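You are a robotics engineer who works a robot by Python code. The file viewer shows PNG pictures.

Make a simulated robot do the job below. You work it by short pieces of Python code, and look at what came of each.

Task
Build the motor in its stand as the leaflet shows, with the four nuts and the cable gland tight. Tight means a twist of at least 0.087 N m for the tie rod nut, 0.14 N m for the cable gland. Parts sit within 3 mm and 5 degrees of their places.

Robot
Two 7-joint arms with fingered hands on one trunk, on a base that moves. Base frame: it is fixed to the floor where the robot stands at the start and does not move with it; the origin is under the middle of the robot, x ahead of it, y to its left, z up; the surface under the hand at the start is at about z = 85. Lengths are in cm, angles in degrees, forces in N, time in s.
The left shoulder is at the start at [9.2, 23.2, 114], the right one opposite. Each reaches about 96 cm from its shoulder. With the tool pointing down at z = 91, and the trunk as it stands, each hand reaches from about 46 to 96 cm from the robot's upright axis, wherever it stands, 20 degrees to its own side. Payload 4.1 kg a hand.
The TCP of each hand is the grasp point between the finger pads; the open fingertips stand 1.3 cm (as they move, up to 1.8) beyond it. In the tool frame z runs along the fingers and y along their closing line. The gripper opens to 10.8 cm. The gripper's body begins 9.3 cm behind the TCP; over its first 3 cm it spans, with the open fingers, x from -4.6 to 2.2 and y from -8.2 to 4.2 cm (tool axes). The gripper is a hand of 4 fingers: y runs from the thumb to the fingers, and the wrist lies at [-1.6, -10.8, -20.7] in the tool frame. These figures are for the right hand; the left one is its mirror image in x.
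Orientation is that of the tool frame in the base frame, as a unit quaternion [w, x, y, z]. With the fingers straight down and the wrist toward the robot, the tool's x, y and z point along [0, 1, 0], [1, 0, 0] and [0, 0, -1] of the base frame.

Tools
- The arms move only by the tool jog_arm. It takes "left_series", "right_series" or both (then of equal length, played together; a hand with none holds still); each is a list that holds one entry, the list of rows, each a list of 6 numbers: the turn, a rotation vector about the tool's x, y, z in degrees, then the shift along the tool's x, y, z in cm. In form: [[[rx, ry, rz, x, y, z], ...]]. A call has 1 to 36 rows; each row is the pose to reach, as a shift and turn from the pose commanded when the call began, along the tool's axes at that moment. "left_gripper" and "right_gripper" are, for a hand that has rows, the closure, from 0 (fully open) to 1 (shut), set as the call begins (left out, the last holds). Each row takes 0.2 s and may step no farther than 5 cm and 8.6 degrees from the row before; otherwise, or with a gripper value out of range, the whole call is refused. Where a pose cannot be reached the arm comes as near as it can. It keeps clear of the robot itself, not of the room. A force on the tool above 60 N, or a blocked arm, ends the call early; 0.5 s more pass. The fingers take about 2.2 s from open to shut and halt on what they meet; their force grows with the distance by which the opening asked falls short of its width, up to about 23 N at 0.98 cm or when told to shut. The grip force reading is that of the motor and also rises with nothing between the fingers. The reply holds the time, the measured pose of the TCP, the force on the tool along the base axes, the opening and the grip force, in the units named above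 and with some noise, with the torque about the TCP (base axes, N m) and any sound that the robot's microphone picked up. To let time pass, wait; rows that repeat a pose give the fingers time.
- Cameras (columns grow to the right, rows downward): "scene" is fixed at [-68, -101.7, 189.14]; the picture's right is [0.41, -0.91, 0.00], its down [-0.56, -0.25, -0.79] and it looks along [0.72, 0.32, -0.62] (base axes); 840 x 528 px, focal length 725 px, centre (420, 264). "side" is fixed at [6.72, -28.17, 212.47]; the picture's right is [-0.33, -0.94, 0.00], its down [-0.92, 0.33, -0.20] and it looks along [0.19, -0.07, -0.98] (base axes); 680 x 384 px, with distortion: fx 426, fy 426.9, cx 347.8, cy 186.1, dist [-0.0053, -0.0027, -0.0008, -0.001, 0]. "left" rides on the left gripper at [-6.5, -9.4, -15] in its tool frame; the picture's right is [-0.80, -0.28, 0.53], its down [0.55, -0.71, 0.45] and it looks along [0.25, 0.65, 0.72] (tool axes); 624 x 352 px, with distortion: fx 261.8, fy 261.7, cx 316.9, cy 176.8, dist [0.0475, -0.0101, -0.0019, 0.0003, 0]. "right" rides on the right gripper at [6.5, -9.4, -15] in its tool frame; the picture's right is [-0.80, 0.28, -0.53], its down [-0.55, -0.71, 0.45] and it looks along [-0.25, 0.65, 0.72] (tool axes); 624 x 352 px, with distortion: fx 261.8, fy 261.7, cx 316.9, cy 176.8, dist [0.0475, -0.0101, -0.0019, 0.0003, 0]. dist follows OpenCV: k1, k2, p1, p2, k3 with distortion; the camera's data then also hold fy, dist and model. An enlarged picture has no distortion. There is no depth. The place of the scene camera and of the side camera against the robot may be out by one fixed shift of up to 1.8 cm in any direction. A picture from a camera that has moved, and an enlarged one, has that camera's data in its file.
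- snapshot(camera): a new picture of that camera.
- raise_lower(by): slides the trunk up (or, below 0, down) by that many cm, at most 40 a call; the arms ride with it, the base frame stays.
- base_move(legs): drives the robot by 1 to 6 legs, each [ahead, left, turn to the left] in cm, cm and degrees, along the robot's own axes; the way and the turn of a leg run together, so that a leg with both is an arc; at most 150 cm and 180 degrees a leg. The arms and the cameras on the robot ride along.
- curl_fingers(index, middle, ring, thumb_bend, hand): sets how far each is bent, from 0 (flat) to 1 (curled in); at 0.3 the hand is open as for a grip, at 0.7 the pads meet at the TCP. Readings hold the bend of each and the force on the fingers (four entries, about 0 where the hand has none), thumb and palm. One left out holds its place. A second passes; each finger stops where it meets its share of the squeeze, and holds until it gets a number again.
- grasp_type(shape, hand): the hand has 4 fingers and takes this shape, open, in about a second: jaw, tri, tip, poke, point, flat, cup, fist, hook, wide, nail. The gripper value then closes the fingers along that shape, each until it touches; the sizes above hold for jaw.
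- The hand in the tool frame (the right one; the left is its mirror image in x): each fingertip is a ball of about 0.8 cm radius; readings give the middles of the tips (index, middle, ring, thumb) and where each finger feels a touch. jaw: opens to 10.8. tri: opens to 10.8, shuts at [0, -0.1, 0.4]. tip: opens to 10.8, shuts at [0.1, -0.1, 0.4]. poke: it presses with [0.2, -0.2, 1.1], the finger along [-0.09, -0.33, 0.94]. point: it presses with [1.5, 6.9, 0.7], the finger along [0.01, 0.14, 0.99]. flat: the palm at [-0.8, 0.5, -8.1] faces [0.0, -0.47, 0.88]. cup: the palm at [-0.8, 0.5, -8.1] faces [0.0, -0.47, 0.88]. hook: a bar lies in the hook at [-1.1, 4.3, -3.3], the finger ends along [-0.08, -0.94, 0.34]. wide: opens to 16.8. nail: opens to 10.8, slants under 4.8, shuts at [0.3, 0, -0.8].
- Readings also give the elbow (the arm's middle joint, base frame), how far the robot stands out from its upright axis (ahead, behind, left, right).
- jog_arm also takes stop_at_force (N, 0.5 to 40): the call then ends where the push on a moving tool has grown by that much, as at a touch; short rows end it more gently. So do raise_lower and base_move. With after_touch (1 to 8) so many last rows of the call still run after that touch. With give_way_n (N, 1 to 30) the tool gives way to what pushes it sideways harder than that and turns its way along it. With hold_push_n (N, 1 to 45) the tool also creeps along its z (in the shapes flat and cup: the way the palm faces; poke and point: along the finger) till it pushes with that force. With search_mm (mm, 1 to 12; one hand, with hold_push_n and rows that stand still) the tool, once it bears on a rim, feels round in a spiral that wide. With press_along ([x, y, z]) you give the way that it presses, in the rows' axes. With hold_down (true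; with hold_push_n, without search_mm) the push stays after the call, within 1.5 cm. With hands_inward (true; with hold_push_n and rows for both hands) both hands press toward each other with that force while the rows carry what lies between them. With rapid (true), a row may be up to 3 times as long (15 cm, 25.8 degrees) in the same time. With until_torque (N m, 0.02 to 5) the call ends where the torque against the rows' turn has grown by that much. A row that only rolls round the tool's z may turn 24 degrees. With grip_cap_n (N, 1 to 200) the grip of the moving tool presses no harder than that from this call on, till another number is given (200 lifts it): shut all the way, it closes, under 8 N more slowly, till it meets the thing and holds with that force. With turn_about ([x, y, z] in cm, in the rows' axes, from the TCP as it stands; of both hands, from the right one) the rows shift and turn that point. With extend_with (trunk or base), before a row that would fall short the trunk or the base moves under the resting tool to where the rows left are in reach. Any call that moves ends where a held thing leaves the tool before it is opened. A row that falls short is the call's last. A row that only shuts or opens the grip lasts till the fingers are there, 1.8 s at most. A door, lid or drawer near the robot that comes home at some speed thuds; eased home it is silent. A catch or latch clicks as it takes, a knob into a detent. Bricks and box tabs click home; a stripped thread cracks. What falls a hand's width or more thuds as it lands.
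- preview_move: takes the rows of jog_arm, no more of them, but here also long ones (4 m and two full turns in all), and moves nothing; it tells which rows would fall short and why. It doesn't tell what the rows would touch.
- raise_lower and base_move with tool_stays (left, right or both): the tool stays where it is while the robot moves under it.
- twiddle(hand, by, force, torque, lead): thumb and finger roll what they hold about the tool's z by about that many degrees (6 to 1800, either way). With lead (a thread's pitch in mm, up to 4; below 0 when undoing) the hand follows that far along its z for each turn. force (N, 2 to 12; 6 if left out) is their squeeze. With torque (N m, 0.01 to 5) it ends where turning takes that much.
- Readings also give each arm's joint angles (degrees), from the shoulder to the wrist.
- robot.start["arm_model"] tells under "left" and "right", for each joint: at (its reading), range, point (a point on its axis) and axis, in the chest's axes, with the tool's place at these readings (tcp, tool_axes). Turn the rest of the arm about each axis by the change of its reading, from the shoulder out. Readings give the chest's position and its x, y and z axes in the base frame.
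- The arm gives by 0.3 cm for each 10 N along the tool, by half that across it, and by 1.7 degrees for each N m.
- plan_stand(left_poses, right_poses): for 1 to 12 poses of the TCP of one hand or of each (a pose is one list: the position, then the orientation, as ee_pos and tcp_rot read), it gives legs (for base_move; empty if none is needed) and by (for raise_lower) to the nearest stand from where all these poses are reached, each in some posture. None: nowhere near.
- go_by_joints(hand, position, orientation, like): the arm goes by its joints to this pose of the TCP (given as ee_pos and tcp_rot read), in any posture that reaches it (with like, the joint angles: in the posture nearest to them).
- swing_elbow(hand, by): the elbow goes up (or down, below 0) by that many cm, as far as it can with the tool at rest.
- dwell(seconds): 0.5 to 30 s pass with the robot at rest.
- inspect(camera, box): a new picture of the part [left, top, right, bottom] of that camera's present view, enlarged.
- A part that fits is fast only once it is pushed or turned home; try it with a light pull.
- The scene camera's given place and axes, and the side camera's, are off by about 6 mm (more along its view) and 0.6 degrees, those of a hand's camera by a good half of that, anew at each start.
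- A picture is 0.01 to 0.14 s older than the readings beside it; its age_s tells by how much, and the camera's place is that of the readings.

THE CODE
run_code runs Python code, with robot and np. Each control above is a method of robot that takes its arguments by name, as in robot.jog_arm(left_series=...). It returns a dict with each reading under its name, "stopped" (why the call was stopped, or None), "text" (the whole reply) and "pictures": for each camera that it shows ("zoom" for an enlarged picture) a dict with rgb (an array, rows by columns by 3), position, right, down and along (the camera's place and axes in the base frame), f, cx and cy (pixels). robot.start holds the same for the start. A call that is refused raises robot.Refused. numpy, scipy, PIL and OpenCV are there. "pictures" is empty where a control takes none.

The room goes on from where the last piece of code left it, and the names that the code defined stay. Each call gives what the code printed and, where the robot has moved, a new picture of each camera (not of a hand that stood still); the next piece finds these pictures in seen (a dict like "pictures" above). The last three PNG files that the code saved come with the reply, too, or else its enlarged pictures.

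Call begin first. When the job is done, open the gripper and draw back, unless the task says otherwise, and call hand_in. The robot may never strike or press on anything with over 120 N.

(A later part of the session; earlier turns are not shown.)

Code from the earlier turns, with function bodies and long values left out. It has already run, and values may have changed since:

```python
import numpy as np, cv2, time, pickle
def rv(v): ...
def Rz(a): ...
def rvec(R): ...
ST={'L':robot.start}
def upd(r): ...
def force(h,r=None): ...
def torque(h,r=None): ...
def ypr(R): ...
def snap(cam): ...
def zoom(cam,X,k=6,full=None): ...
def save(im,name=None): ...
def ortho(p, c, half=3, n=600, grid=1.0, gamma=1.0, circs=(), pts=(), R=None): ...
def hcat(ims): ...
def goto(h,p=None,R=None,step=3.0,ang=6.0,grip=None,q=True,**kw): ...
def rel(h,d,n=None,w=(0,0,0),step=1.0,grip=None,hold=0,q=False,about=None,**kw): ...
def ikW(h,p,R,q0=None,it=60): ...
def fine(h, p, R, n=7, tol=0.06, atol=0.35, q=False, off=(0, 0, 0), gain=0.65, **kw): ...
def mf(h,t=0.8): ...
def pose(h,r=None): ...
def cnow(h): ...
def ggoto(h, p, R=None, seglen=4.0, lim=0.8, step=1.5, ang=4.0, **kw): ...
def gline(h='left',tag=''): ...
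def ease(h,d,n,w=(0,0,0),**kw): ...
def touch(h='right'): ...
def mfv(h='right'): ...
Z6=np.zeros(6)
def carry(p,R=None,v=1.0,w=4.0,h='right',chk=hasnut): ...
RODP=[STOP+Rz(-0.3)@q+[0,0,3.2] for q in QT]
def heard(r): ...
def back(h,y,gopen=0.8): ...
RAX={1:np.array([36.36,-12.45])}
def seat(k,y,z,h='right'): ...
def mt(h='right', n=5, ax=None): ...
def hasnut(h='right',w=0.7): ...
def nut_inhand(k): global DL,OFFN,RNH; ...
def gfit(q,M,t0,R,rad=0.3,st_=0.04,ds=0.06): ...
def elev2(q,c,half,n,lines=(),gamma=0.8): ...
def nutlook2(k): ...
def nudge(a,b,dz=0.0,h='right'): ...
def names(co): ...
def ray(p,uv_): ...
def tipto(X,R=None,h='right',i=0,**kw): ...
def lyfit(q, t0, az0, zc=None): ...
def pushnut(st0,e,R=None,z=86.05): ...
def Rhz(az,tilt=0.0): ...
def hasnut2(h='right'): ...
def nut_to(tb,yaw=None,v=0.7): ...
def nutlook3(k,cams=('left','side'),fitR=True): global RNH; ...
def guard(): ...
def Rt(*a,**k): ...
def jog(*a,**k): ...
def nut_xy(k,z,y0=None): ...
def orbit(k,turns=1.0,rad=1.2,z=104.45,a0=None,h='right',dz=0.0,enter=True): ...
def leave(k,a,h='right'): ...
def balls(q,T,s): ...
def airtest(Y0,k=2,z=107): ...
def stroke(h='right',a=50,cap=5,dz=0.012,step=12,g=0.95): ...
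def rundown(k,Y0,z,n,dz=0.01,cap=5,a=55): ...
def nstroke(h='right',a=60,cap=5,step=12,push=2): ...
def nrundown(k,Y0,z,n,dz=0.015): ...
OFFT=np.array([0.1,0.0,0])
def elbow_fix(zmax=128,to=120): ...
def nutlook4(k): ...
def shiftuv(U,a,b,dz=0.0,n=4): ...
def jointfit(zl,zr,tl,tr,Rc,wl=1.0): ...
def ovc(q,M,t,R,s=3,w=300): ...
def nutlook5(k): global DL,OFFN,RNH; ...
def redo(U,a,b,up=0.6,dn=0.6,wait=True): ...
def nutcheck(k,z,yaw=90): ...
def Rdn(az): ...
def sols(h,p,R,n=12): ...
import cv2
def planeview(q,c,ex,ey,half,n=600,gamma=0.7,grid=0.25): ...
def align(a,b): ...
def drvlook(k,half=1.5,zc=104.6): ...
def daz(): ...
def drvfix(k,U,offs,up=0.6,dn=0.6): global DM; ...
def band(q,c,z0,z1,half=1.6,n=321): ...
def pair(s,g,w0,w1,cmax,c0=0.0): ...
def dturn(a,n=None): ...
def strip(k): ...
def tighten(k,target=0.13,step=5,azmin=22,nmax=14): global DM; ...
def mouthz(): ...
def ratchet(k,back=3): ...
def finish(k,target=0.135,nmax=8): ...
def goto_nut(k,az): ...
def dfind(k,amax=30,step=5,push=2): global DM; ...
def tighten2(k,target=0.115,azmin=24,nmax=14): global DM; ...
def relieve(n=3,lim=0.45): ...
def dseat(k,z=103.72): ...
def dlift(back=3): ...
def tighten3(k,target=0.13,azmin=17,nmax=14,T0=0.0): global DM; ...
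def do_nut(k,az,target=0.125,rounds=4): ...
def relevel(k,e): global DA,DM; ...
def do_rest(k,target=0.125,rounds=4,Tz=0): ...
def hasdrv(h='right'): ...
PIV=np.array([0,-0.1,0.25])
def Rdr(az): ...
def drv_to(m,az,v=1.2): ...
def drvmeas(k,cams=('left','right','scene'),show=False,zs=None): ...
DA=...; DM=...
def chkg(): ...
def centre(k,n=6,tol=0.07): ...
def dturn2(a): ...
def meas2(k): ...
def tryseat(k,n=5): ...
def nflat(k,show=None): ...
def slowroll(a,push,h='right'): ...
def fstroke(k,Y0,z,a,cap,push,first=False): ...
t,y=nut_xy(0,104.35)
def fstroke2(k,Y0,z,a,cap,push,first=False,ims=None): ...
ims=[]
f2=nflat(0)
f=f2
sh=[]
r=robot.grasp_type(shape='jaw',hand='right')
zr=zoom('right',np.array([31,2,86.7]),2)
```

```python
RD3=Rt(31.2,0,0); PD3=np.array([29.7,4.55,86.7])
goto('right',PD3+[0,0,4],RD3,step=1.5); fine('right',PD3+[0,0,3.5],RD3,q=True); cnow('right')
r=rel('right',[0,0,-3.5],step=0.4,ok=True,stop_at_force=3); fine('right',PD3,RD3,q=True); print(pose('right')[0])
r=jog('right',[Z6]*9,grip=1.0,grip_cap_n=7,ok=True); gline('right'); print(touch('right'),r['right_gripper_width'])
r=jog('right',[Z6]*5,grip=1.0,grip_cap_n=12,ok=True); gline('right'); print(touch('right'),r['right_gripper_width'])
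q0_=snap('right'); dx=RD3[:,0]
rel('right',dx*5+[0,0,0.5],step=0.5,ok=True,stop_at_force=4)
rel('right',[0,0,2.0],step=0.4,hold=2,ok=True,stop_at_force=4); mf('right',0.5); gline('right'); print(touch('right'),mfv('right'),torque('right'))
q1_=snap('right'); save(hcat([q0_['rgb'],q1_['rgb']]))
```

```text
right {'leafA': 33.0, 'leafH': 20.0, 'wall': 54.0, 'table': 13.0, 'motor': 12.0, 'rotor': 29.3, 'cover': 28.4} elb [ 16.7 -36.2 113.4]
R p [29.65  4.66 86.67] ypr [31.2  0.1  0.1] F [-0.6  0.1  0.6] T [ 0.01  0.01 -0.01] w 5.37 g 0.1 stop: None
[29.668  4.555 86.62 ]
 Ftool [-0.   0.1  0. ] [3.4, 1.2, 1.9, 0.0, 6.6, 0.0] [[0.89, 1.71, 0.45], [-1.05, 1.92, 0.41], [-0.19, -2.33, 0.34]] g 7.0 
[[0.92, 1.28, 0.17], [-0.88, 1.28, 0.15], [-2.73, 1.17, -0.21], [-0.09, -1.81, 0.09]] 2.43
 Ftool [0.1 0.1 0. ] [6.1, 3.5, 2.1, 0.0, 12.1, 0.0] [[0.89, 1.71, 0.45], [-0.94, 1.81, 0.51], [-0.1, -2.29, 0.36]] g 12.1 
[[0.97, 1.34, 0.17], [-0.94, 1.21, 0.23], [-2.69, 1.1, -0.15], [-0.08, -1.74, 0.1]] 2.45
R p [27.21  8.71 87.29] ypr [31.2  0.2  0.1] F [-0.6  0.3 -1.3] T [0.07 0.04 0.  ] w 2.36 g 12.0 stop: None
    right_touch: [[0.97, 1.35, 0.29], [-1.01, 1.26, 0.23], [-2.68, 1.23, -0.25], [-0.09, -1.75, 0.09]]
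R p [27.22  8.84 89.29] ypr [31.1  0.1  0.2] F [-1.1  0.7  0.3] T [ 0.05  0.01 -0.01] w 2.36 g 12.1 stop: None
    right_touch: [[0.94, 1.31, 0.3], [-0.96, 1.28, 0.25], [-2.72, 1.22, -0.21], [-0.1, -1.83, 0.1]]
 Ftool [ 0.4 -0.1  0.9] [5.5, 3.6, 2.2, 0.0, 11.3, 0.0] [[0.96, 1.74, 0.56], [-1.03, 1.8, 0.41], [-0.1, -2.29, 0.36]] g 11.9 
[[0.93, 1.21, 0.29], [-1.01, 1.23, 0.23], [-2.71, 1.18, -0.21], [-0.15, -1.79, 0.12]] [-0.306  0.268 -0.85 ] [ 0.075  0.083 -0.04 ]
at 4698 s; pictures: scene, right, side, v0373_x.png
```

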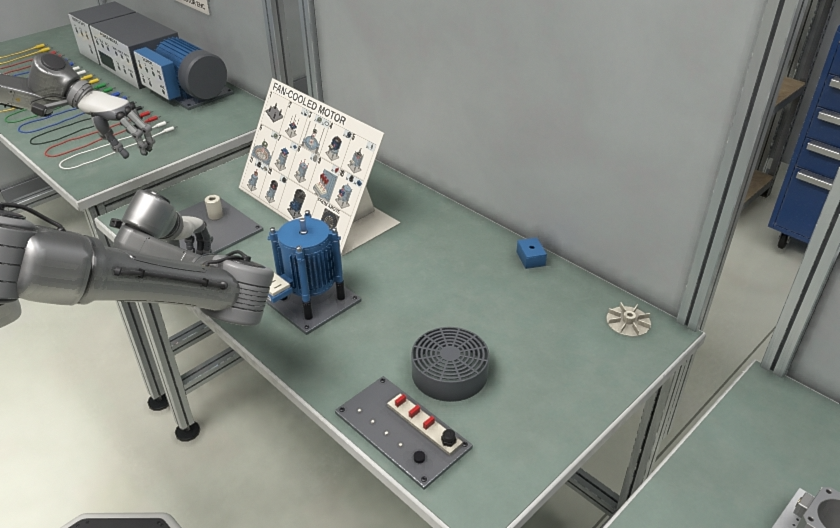

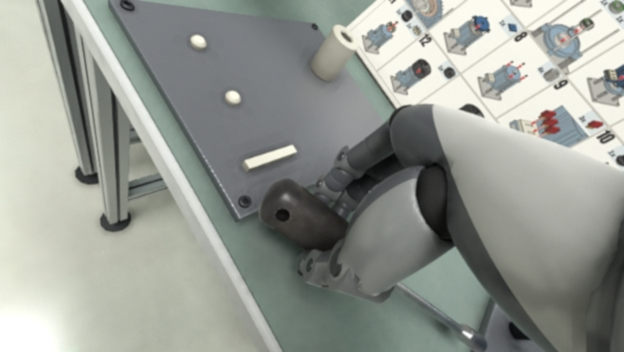

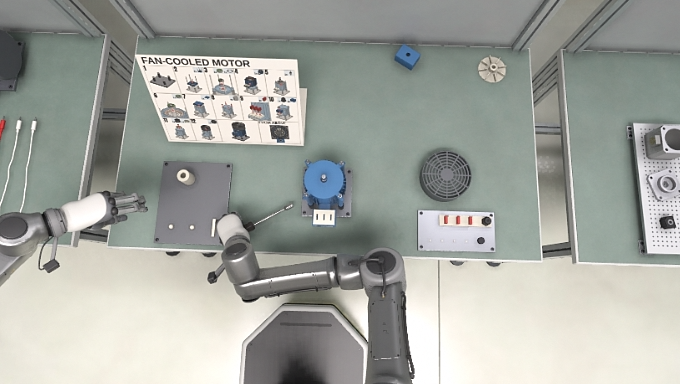

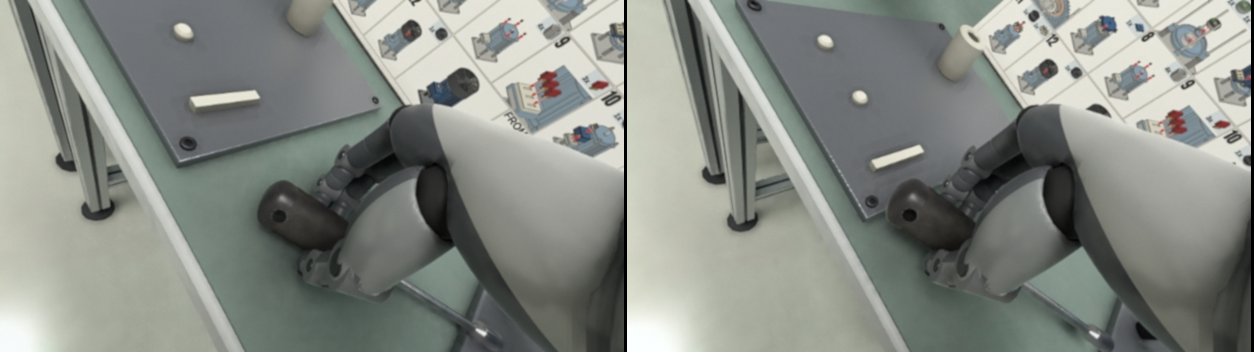

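```python
import inspect as _ins
print(pose('right'), pose('left'))
print(gline('right'))
print(DM,DA,PIV)
```

```text
(array([27.219,  8.842, 89.29 ]), array([[-0.517,  0.856, -0.001],
       [ 0.856,  0.517,  0.003],
       [ 0.003,  0.   , -1.   ]])) (array([ 29.871,  29.922, 107.76 ]), array([[ 0.863,  0.474,  0.175],
       [ 0.505, -0.809, -0.3  ],
       [-0.001,  0.348, -0.938]]))
 Ftool [ 0.4 -0.1  0.9] [5.5, 3.6, 2.2, 0.0, 11.3, 0.0] [[0.96, 1.74, 0.56], [-1.03, 1.8, 0.41], [-0.1, -2.29, 0.36]] g 11.9 
None
[-18.601   0.058   0.781] [ 0.999 -0.022 -0.035] [ 0.   -0.1   0.25]
at 4698 s; pictures: none, as the robot has not moved
```

```python
P,Rh=pose('right')
carry(P+[0,0,3],v=0.4,chk=hasdrv); print(gline('right'))
carry(P+[-2,2,12],v=0.7,chk=hasdrv); print(gline('right'))
carry(P+[-3,3,22],v=0.8,chk=hasdrv); print(gline('right'))
print(pose('right'))
```

```text
carry [27.3   8.98 92.26]  [] [[0.9, 1.22, 0.2], [-0.97, 1.19, 0.27], [-2.54, 1.15, -0.19], [-0.08, -1.82, 0.08]] 5.3 11.4
 Ftool [ 0.4 -0.1  0.9] [5.3, 3.3, 3.4, 0.0, 11.4, 0.1] [[0.96, 1.74, 0.56], [-1.03, 1.8, 0.41], [-0.1, -2.29, 0.36]] g 11.3 
None
carry [ 25.1   10.7  101.23]  [] [[0.89, 1.23, 0.23], [-1.04, 1.18, 0.17], [-2.66, 1.25, -0.14], [-0.14, -1.77, 0.13]] 4.9 10.7
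 Ftool [ 0.4 -0.1  0.9] [4.9, 3.4, 2.6, 0.1, 10.7, 0.0] [[0.93, 1.69, 0.34], [-1.03, 1.8, 0.41], [-0.1, -2.29, 0.36]] g 11.9 
None
carry [ 24.21  11.76 111.3 ]  [] [[0.94, 1.15, 0.18], [-1.02, 1.21, 0.16], [-2.71, 1.1, -0.07], [0.0, -1.77, 0.02]] 4.6 10.6
 Ftool [ 0.4 -0.1  0.9] [4.6, 3.7, 2.3, 0.0, 10.6, 0.0] [[0.93, 1.69, 0.34], [-1.03, 1.8, 0.41], [-0.1, -2.29, 0.36]] g 11.2 
None
(array([ 24.205,  11.755, 111.3  ]), array([[-0.517,  0.856, -0.001],
       [ 0.856,  0.517,  0.003],
       [ 0.003,  0.   , -1.   ]]))
at 4711 s; pictures: scene, right, side
```

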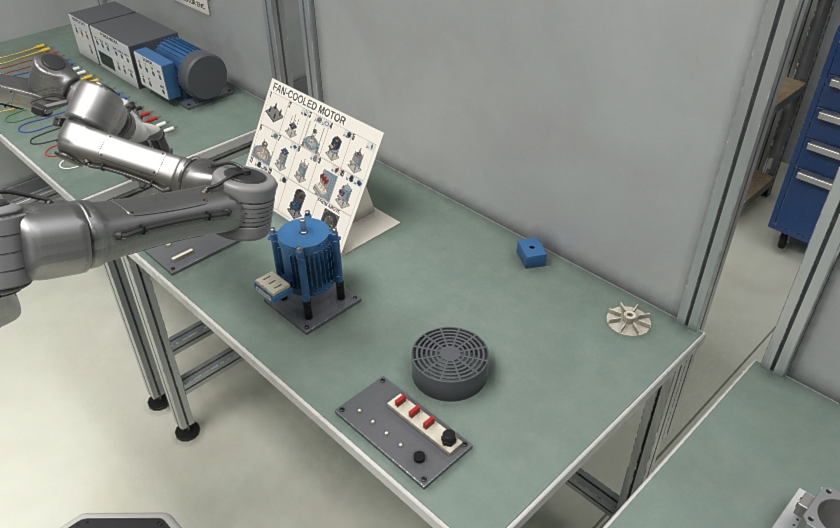

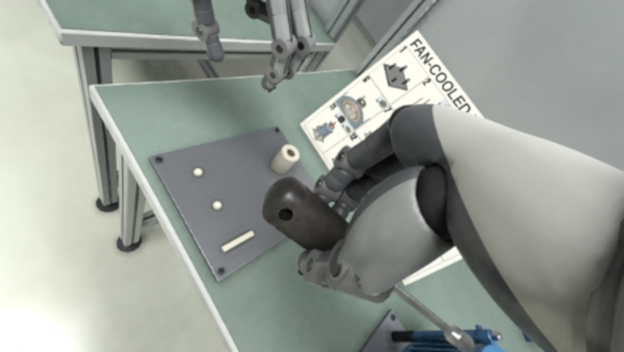

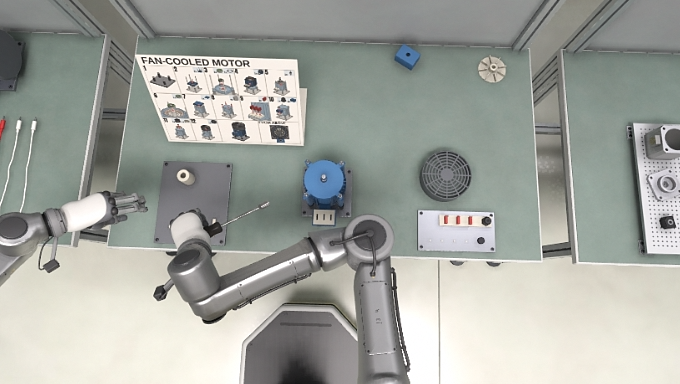

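```python
print([k for k in ST['L'].keys()])
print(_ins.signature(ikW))
P,Rh=pose('right')
q=np.array(ST['L']['right_joints'] if 'right_joints' in ST['L'] else [0]*7,float); print(q)
```

```text
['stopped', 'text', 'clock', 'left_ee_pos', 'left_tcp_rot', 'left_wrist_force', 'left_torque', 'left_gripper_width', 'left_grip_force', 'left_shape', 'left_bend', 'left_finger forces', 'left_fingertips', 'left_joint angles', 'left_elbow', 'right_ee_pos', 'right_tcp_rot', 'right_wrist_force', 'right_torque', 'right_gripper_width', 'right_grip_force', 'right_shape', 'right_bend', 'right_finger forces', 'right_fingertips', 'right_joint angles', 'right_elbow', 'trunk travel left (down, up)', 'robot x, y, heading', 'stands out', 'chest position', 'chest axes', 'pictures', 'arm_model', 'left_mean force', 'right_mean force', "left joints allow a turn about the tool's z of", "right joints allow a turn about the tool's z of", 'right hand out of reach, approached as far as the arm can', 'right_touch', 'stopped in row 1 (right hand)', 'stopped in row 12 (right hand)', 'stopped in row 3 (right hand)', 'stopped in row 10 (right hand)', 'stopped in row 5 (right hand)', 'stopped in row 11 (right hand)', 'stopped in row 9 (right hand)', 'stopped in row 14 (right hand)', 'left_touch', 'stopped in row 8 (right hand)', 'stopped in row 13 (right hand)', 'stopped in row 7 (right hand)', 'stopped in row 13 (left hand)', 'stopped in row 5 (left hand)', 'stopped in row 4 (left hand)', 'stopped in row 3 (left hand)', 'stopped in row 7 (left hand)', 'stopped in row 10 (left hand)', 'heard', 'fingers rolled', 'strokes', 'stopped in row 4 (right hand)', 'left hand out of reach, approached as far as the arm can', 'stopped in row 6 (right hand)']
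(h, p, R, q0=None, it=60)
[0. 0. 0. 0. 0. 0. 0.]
at 4711 s; pictures: none, as the robot has not moved
```

```python
q=np.array(ST['L']['right_joint angles'],float); print(q)
P,Rh=pose('right')
def slerpR(Ra,Rb,s): return rv(rvec(Rb@Ra.T)*s)@Ra
Rg=Rhz(121)
for s in np.linspace(0,1,7):
    p=P+(np.array([33,-4,126.])-P)*s
    res=ikW('right',p,slerpR(Rh,Rg,s),q); q=res[0]; print(round(s,2),np.round(q),[np.round(x,2) for x in res[1:]], np.round(p+slerpR(Rh,Rg,s)@[-18.6,0,1.5],1))
print([ (j['range']) for j in robot.start['arm_model']['right']['joints']] if 'joints' in robot.start['arm_model']['right'] else robot.start['arm_model']['right'].keys())
```

```text
[ 72.8  12.8 -72.6 118.4  37.3 -94.1  80.9]
0.0 [ 97.  20. -94. 121.  47. -71. 102.] [np.float64(0.0), np.float64(23.32), array([[-15.95, -23.12, 134.24],
       [-13.77, -29.74, 136.61],
       [ -2.4 , -29.88, 138.16],
       [ 24.35, -27.27, 140.68],
       [ 22.35, -17.25, 136.54],
       [ 15.8 ,   4.72, 131.99],
       [ 18.63,   6.44, 127.6 ]])] [ 33.8  -4.2 109.7]
0.17 [ 89.  32. -88. 125.  44. -61. 100.] [np.float64(0.0), np.float64(19.42), array([[-15.95, -23.12, 134.24],
       [-13.75, -29.83, 136.3 ],
       [ -2.63, -32.6 , 136.95],
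       [ 24.12, -36.12, 137.65],
       [ 23.43, -25.51, 134.76],
       [ 19.99,  -2.43, 133.3 ],
       [ 22.24,   0.26, 129.07]])] [ 34.8  -5.9 107.4]
0.33 [ 81.  41. -82. 126.  47. -47.  97.] [np.float64(0.0), np.float64(18.24), array([[-15.95, -23.12, 134.24],
       [-13.78, -29.92, 136.03],
       [ -3.38, -34.78, 135.9 ],
       [ 22.2 , -43.33, 134.96],
       [ 23.24, -32.54, 132.95],
       [ 23.94,  -9.18, 133.29],
       [ 25.64,  -5.59, 129.49]])] [ 35.1  -6.6 105.6]
0.5 [ 76.  48. -78. 125.  53. -31.  94.] [np.float64(0.0), np.float64(19.17), array([[-15.95, -23.12, 134.24],
       [-13.82, -29.98, 135.84],
       [ -4.27, -36.34, 135.36],
       [ 19.71, -48.6 , 133.66],
       [ 22.5 , -38.08, 131.88],
       [ 27.47, -15.24, 132.11],
       [ 28.71, -10.87, 129.01]])] [ 34.8  -6.5 104.4]
0.67 [ 74.  54. -79. 123.  68. -15.  86.] [np.float64(0.0), np.float64(21.24), array([[-15.95, -23.12, 134.24],
       [-13.84, -29.99, 135.79],
       [ -4.99, -37.3 , 135.5 ],
       [ 17.62, -51.98, 134.19],
       [ 21.82, -42.02, 132.06],
       [ 30.45, -20.39, 130.03],
       [ 31.33, -15.42, 127.83]])] [ 34.2  -5.6 104.2]
0.83 [ 81.  58. -94. 117.  52.  13. 109.] [np.float64(0.0), np.float64(26.84), array([[-15.95, -23.12, 134.24],
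       [-13.78, -29.93, 136.  ],
       [ -5.18, -37.48, 136.88],
       [ 16.88, -53.01, 137.65],
       [ 22.17, -44.45, 133.13],
       [ 32.77, -24.45, 127.33],
       [ 33.43, -19.11, 126.2 ]])] [ 33.3  -4.2 105.2]
1.0 [ 73.  58. -89. 112.  47.  25. 120.] [np.float64(0.0), np.float64(31.75), array([[-15.95, -23.12, 134.24],
       [-13.85, -30.01, 135.73],
       [ -5.58, -37.97, 135.53],
       [ 15.73, -54.44, 133.79],
       [ 21.85, -46.41, 129.37],
       [ 34.38, -27.31, 124.38],
       [ 34.96, -21.85, 124.38]])] [ 32.2  -2.7 107.4]
dict_keys(['at', 'range', 'point', 'axis', 'slides', 'tcp', 'tool_axes'])
at 4711 s; pictures: none, as the robot has not moved
```

```python
P,Rh=pose('right'); Rg=Rhz(121); Pg=np.array([33,-4,129.])
for s in (0.33,0.66,1.0):
    p=P+(Pg-P)*min(1,s*1.15)
    carry(p,slerpR(Rh,Rg,s),v=0.8,w=2.5,chk=hasdrv); print(np.round(ST['L']['right_joint angles']), ST['L']['right_gripper_width'])
print(pose('right'))
```

```text
carry [ 27.6    5.85 118.08]  [] [[0.95, 1.18, 0.17], [-0.85, 1.16, 0.19], [-2.71, 1.18, -0.12], [-0.11, -1.83, 0.03]] 4.0 10.2
[ 60.  28. -52. 126.  51. -75.  76.] 2.38
carry [ 30.85  -0.21 124.81]  [] [[0.83, 1.26, 0.24], [-0.88, 1.24, 0.21], [-2.71, 1.21, -0.12], [-0.09, -1.85, 0.03]] 4.5 10.2
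[ 49.  35. -33. 122.  76. -58.  68.] 2.34
carry [ 32.94  -3.93 128.91]  [] [[0.97, 1.2, 0.19], [-0.83, 1.25, 0.26], [-2.56, 1.21, -0.28], [-0.14, -1.81, 0.01]] 4.5 10.1
[ 39.  31. -20. 116.  98. -48.  60.] 2.39
(array([ 32.935,  -3.928, 128.91 ]), array([[-0.002,  0.858, -0.513],
       [ 0.004,  0.513,  0.858],
       [ 1.   , -0.   , -0.004]]))
at 4724 s; pictures: scene, right, side
```

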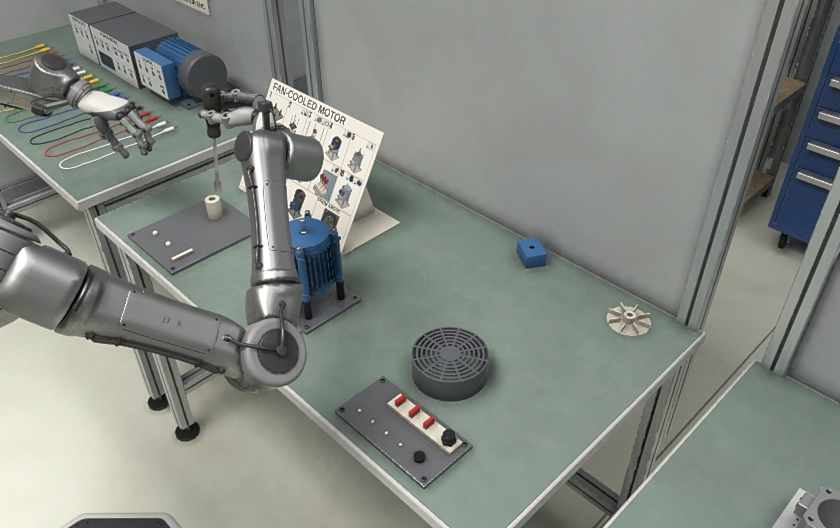

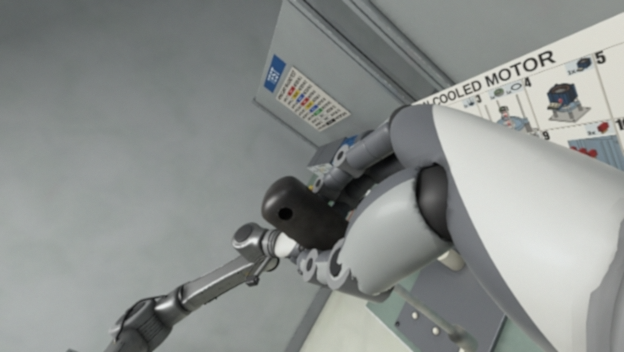

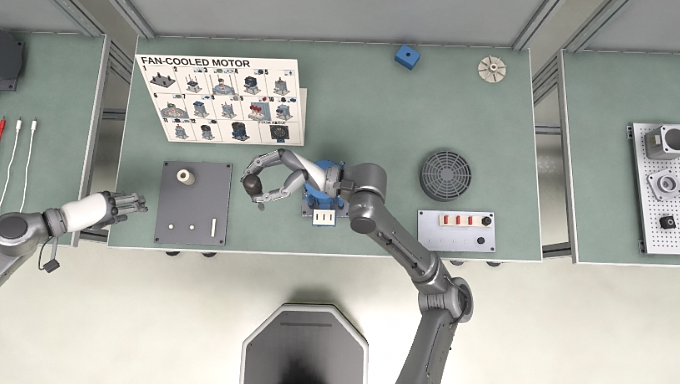

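```python
print(Rz(21)@np.array(ST['L']['right_elbow']))
carry([44.5,-12.8,127],Rhz(121),v=0.9,chk=hasdrv); print(np.round(ST['L']['right_joint angles']), Rz(21)@np.array(ST['L']['right_elbow']))
goto('left',[26,8,110],Rt(-35,20)); goto('left',[22,-3,104],Rt(-25,25)); print(pose('left'))
c=np.array([44.5,-12.8,112.]); ims=[]
for cam in ('left','scene','right'):
    q=zoom(cam,c,2.5 if cam!='scene' else 5); im,u=elev2(q,c,6,600); ims.append(im); print(cam,u)
save(hcat(ims))
```

```text
[ 11.121 -46.942 110.72 ]
carry [ 44.54 -12.75 127.  ]  [] [[0.93, 1.16, 0.24], [-1.01, 1.29, 0.13], [-2.61, 1.2, -0.17], [-0.12, -1.7, 0.09]] 4.4 10.1
[ 46.  30. -10.  86. 114. -65.  38.] [ 14.247 -45.903 114.6  ]
(array([ 22.044,  -3.096, 104.   ]), array([[ 0.425,  0.822,  0.38 ],
       [ 0.905, -0.385, -0.179],
       [-0.001,  0.421, -0.907]]))
left [-0.257 -0.966  0.   ]
scene [ 0.829 -0.559 -0.   ]
right [ 1.    -0.012 -0.   ]
at 4733 s; pictures: scene, right, left, side, v0374_x.png
```

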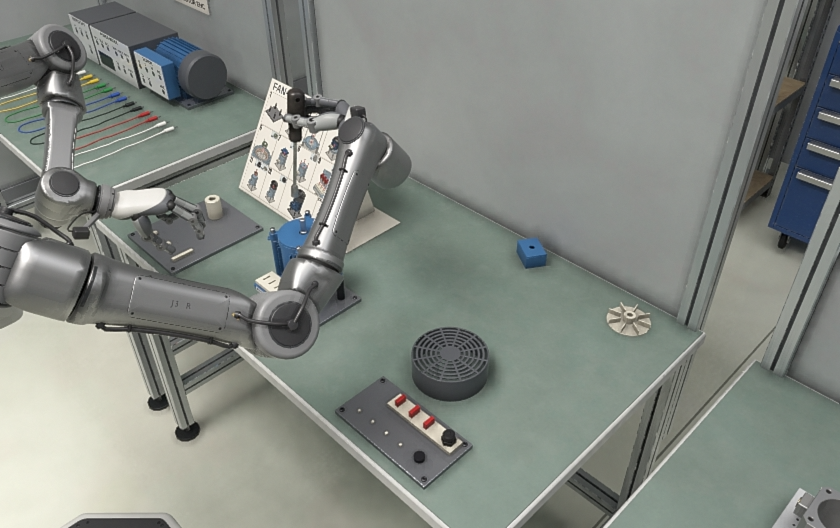

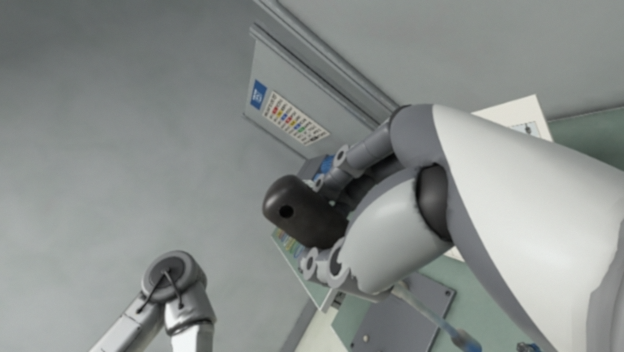

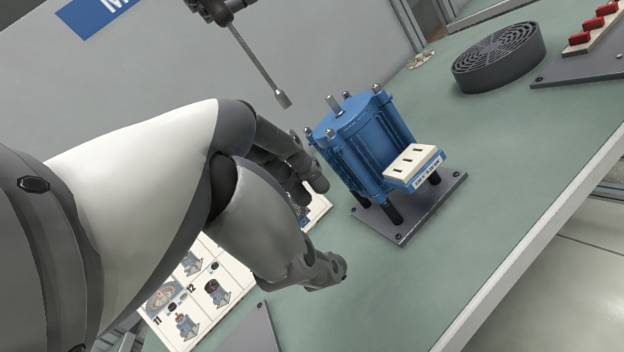

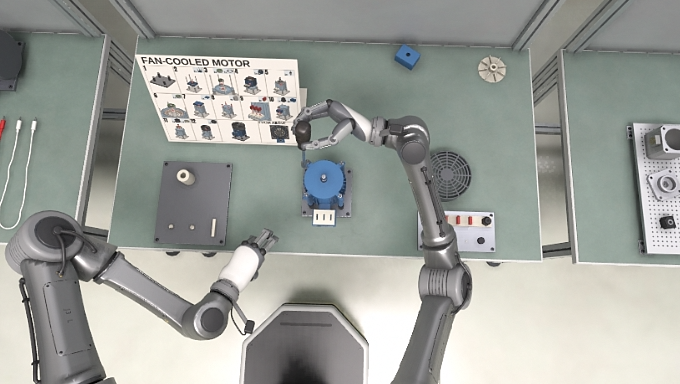

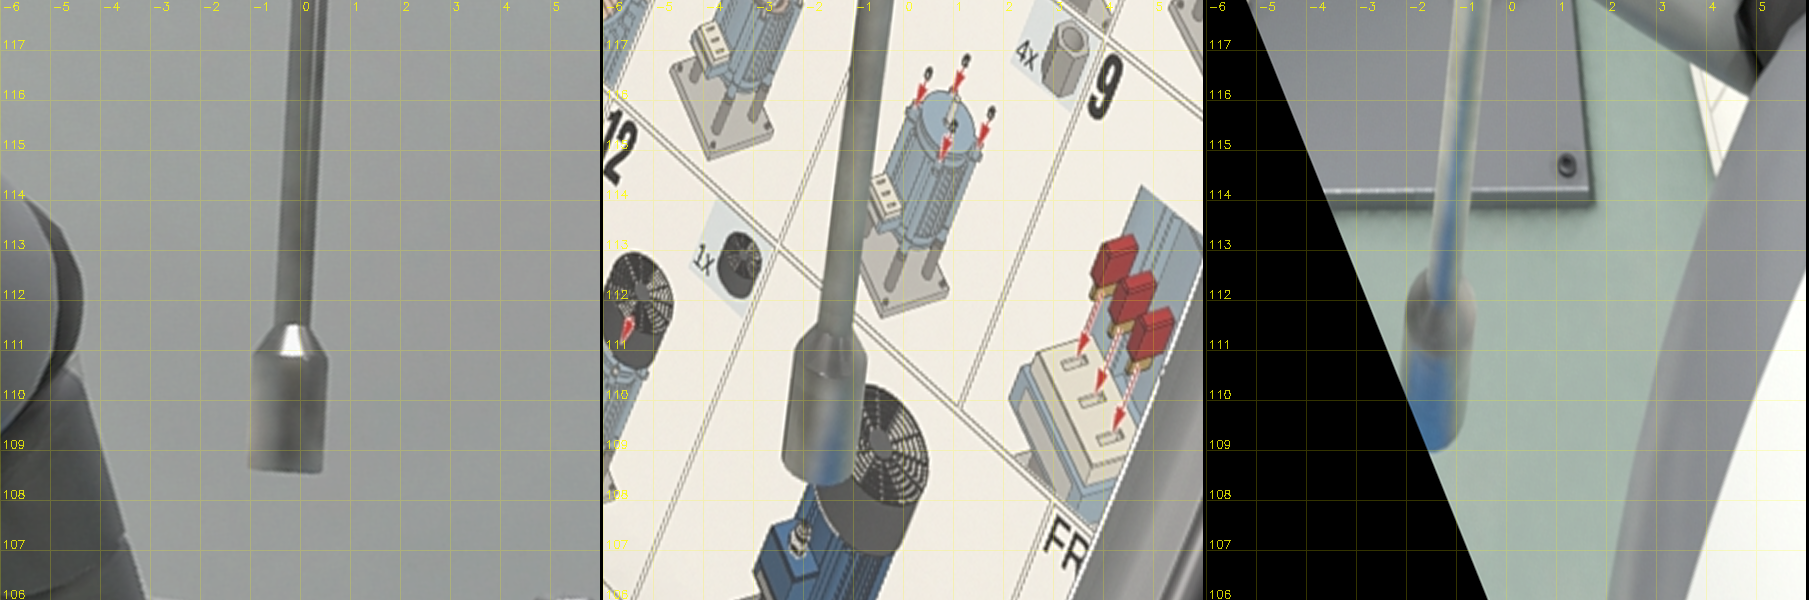

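```python
DA=np.array([1,0.036,-0.11]); DA/=np.linalg.norm(DA); PIV=np.array([0,-0.25,0.2]); DM=PIV-18.5*DA
drv_to(np.r_[RODP[0][:2],106.5],121,v=0.6)
c=np.r_[RODP[0][:2],110.]; ims=[]
for cam in ('left','scene','right'):
    q=zoom(cam,c,2.2 if cam!='scene' else 5); im,u=elev2(q,c,8,640); ims.append(im); print(cam,u)
save(hcat(ims))
```

```text
carry [ 45.55 -12.41 124.93]  [] [[0.94, 1.11, 0.19], [-0.88, 1.16, 0.08], [-2.64, 1.17, -0.26], [-0.1, -1.61, 0.15]] 4.2 10.1
left [-0.25  -0.968  0.   ]
scene [ 0.827 -0.562 -0.   ]
right [ 0.999 -0.037 -0.   ]
at 4736 s; pictures: scene, right, side, v0375_x.png
```

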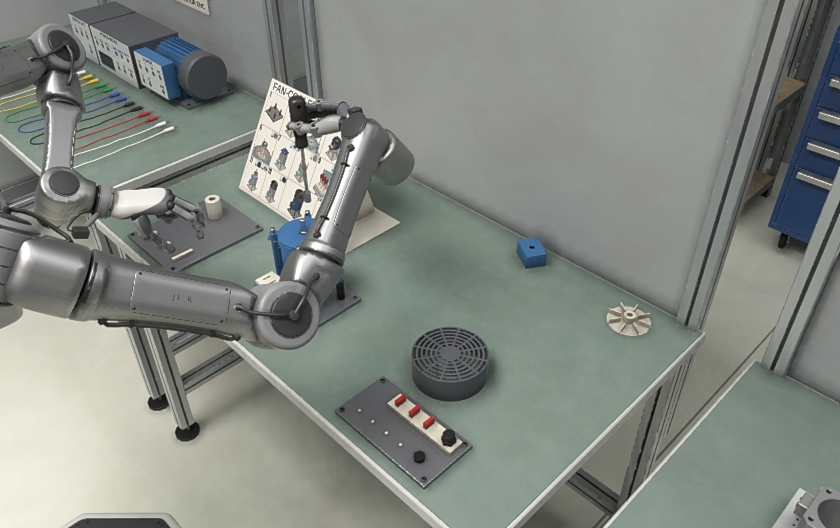

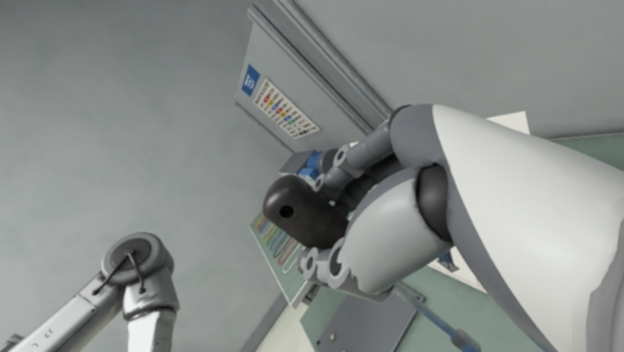

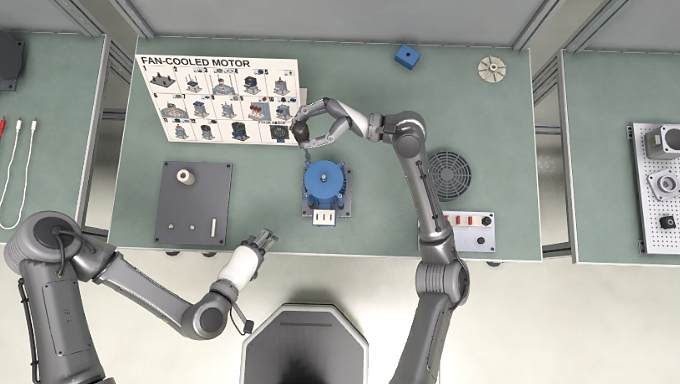

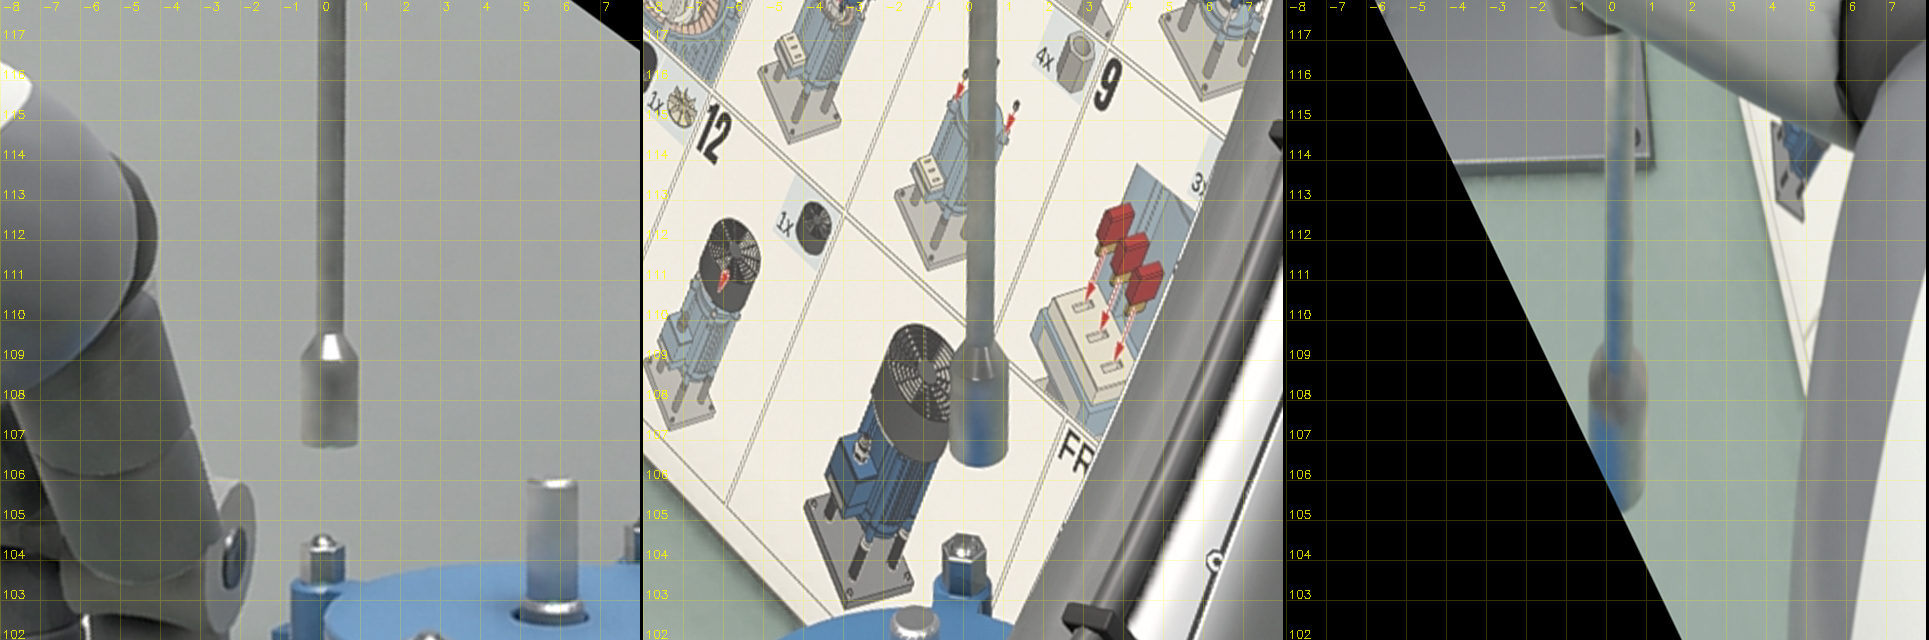

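```python
P,Rh=pose('right'); DM=DM+Rh.T@np.array([0.28,-0.25,0.42]); print(DM)
def tiltpose(az,t):
    a=np.radians(az); return rv(np.array([np.cos(a),np.sin(a),0])*t)@Rdr(az)
print(snap('left')['position'])
carry([47,-17,128],Rdr(95),v=0.8,w=3,chk=hasdrv)
carry([49,-22,126],tiltpose(72,30),v=0.8,w=3,chk=hasdrv)
carry([49,-25,121],tiltpose(66,64),v=0.8,w=3,chk=hasdrv)
P,Rh=pose('right'); m=P+Rh@DM; a=Rh@DA; print(m,a, np.round(ST['L']['right_joint angles']))
q=zoom('left',m,6); Ra=Rh@align(np.array([1.,0,0]),DA); ey=Ra[:,1]; ez=Ra[:,2]
save(hcat([cv2.resize(q['rgb'],(1064,600)),planeview(q,m,ez,ey,1.5)]))
```

```text
[-18.004  -0.786   1.819]
[  5.453  -2.23  113.784]
carry [ 46.82 -16.97 128.18]  [] [[0.9, 1.18, 0.14], [-0.9, 1.24, 0.19], [-2.59, 1.19, -0.25], [-0.14, -1.7, 0.11]] 4.1 10.0
carry [ 49.14 -21.96 125.78]  [] [[0.91, 1.23, 0.17], [-0.94, 1.26, 0.18], [-2.61, 1.21, -0.18], [-0.09, -1.68, 0.02]] 4.1 9.5
carry [ 48.86 -25.08 121.13]  [] [[0.91, 1.17, 0.19], [-0.89, 1.2, 0.16], [-2.64, 1.3, -0.25], [-0.14, -1.65, 0.09]] 4.0 9.4
[ 33.871 -18.605 113.289] [ 0.821 -0.364  0.44 ] [ 36.  40. -11. 109.  68. -74. 135.]
at 4748 s; pictures: scene, right, side, v0376_x.png
```

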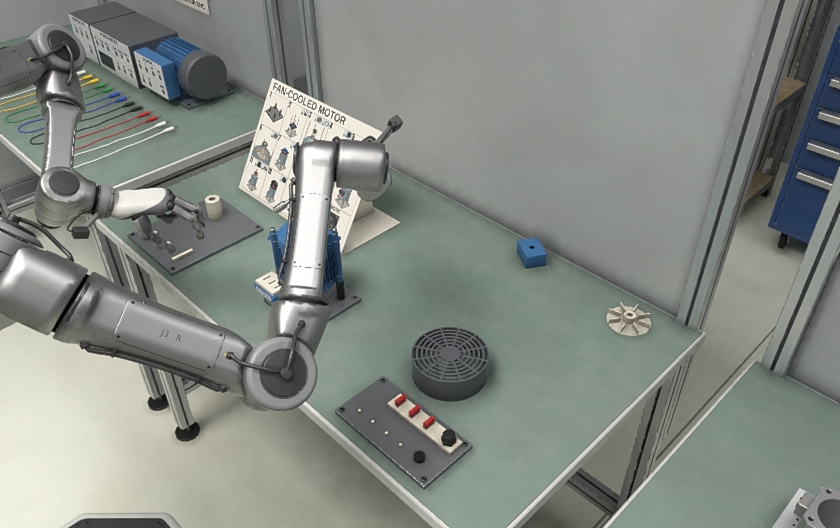

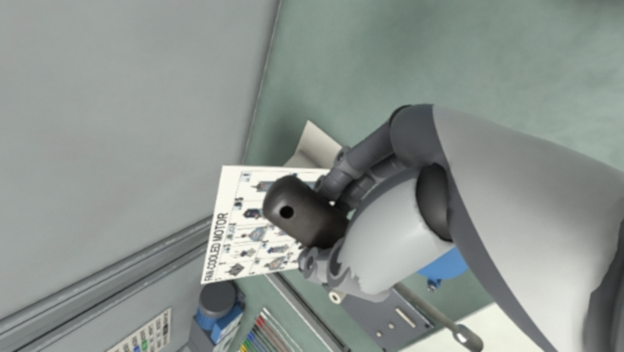

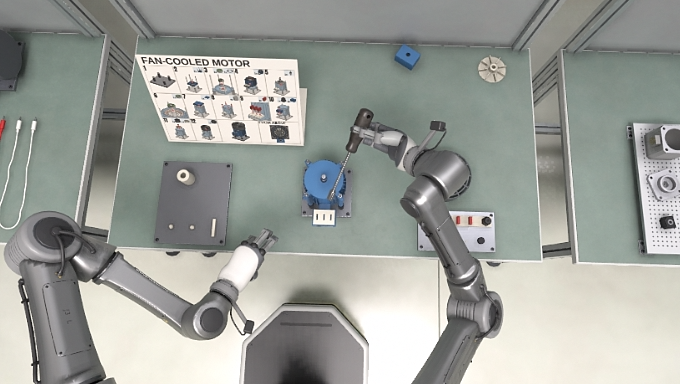

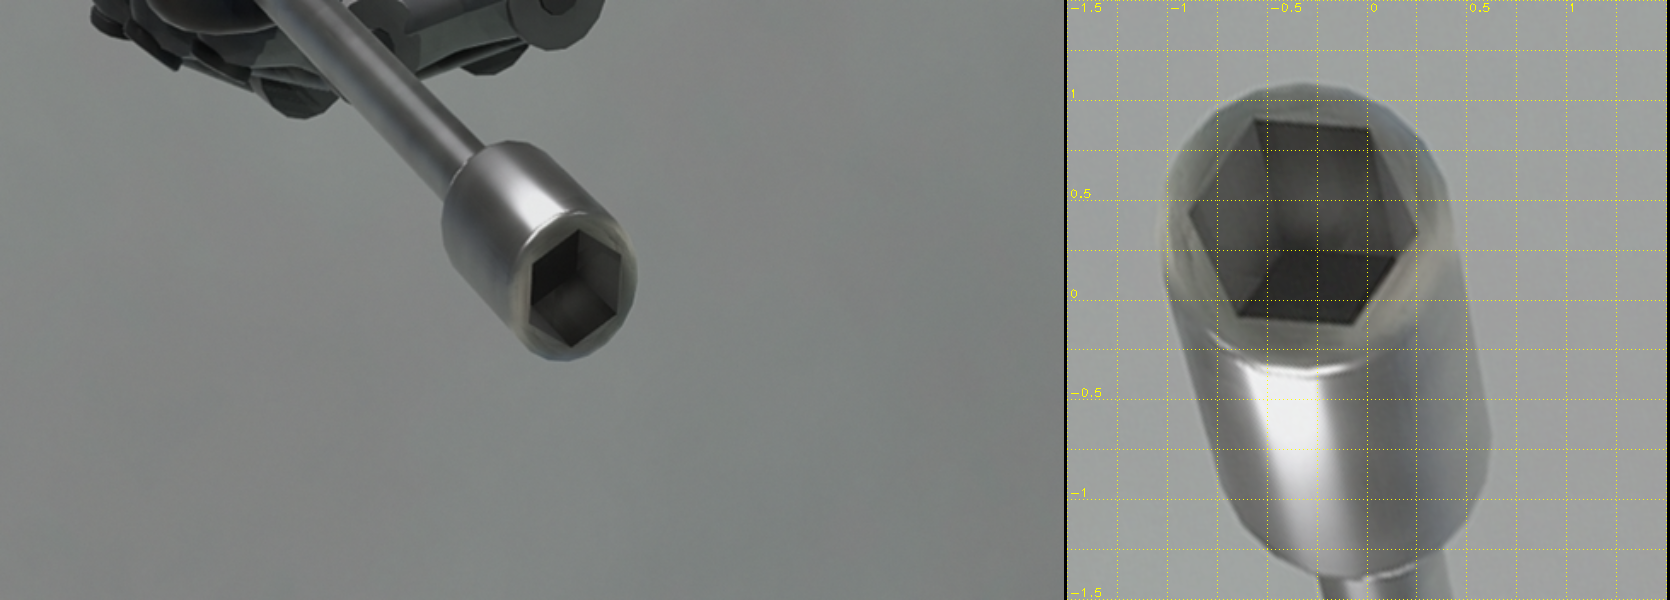

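```python
carry([49,-22,127],tiltpose(75,30),v=0.8,w=3,chk=hasdrv)
carry([47,-17,128],Rdr(100),v=0.8,w=3,chk=hasdrv)
drv_to(np.r_[RODP[0][:2],107],130,v=0.7)
drv_to(np.r_[RODP[0][:2],105.0],130,v=0.4)
print([nflat(0) for i in range(3)])
print(drvmeas(0,cams=('left','scene'),show=True)); drvlook(0)
```

```text
carry [ 49.18 -22.07 126.91]  [] [[0.95, 1.14, 0.18], [-0.9, 1.22, 0.13], [-2.66, 1.17, -0.12], [-0.12, -1.59, 0.12]] 4.0 8.8
carry [ 46.97 -17.03 127.89]  [] [[0.88, 1.2, 0.18], [-0.83, 1.16, 0.18], [-2.62, 1.24, -0.32], [-0.17, -1.58, 0.14]] 4.0 8.8
carry [ 45.15 -12.25 125.35]  [] [[0.88, 1.06, 0.03], [-1.0, 1.07, 0.09], [-2.62, 1.09, -0.22], [-0.13, -1.62, 0.02]] 4.3 9.9
carry [ 45.13 -12.21 123.1 ]  [] [[0.93, 1.1, -0.02], [-1.04, 1.09, 0.13], [-2.61, 1.17, -0.25], [-0.1, -1.63, 0.07]] 4.1 9.7
[np.float64(44.0), np.float64(44.0), np.float64(44.0)]
e [-0.28  0.16] res [-0.  0.] hand e [-0.07  0.04] z 104.99 az 130.0 [[-0.02, 1.52, 0.06, 1.13], [-0.3, 1.55, 0.03, 1.12]]
(array([-0.284,  0.161]), np.float64(2.7755575615628914e-17))
mouth by hand [ 45.18 -12.45 104.99] axis [-0.2  0.1] az 130.0 U [[-0.25, -0.97], [1.0, 0.1], [0.83, -0.56]]
at 4763 s; pictures: scene, right, side, v0377_x.png, v0378_x.png
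```

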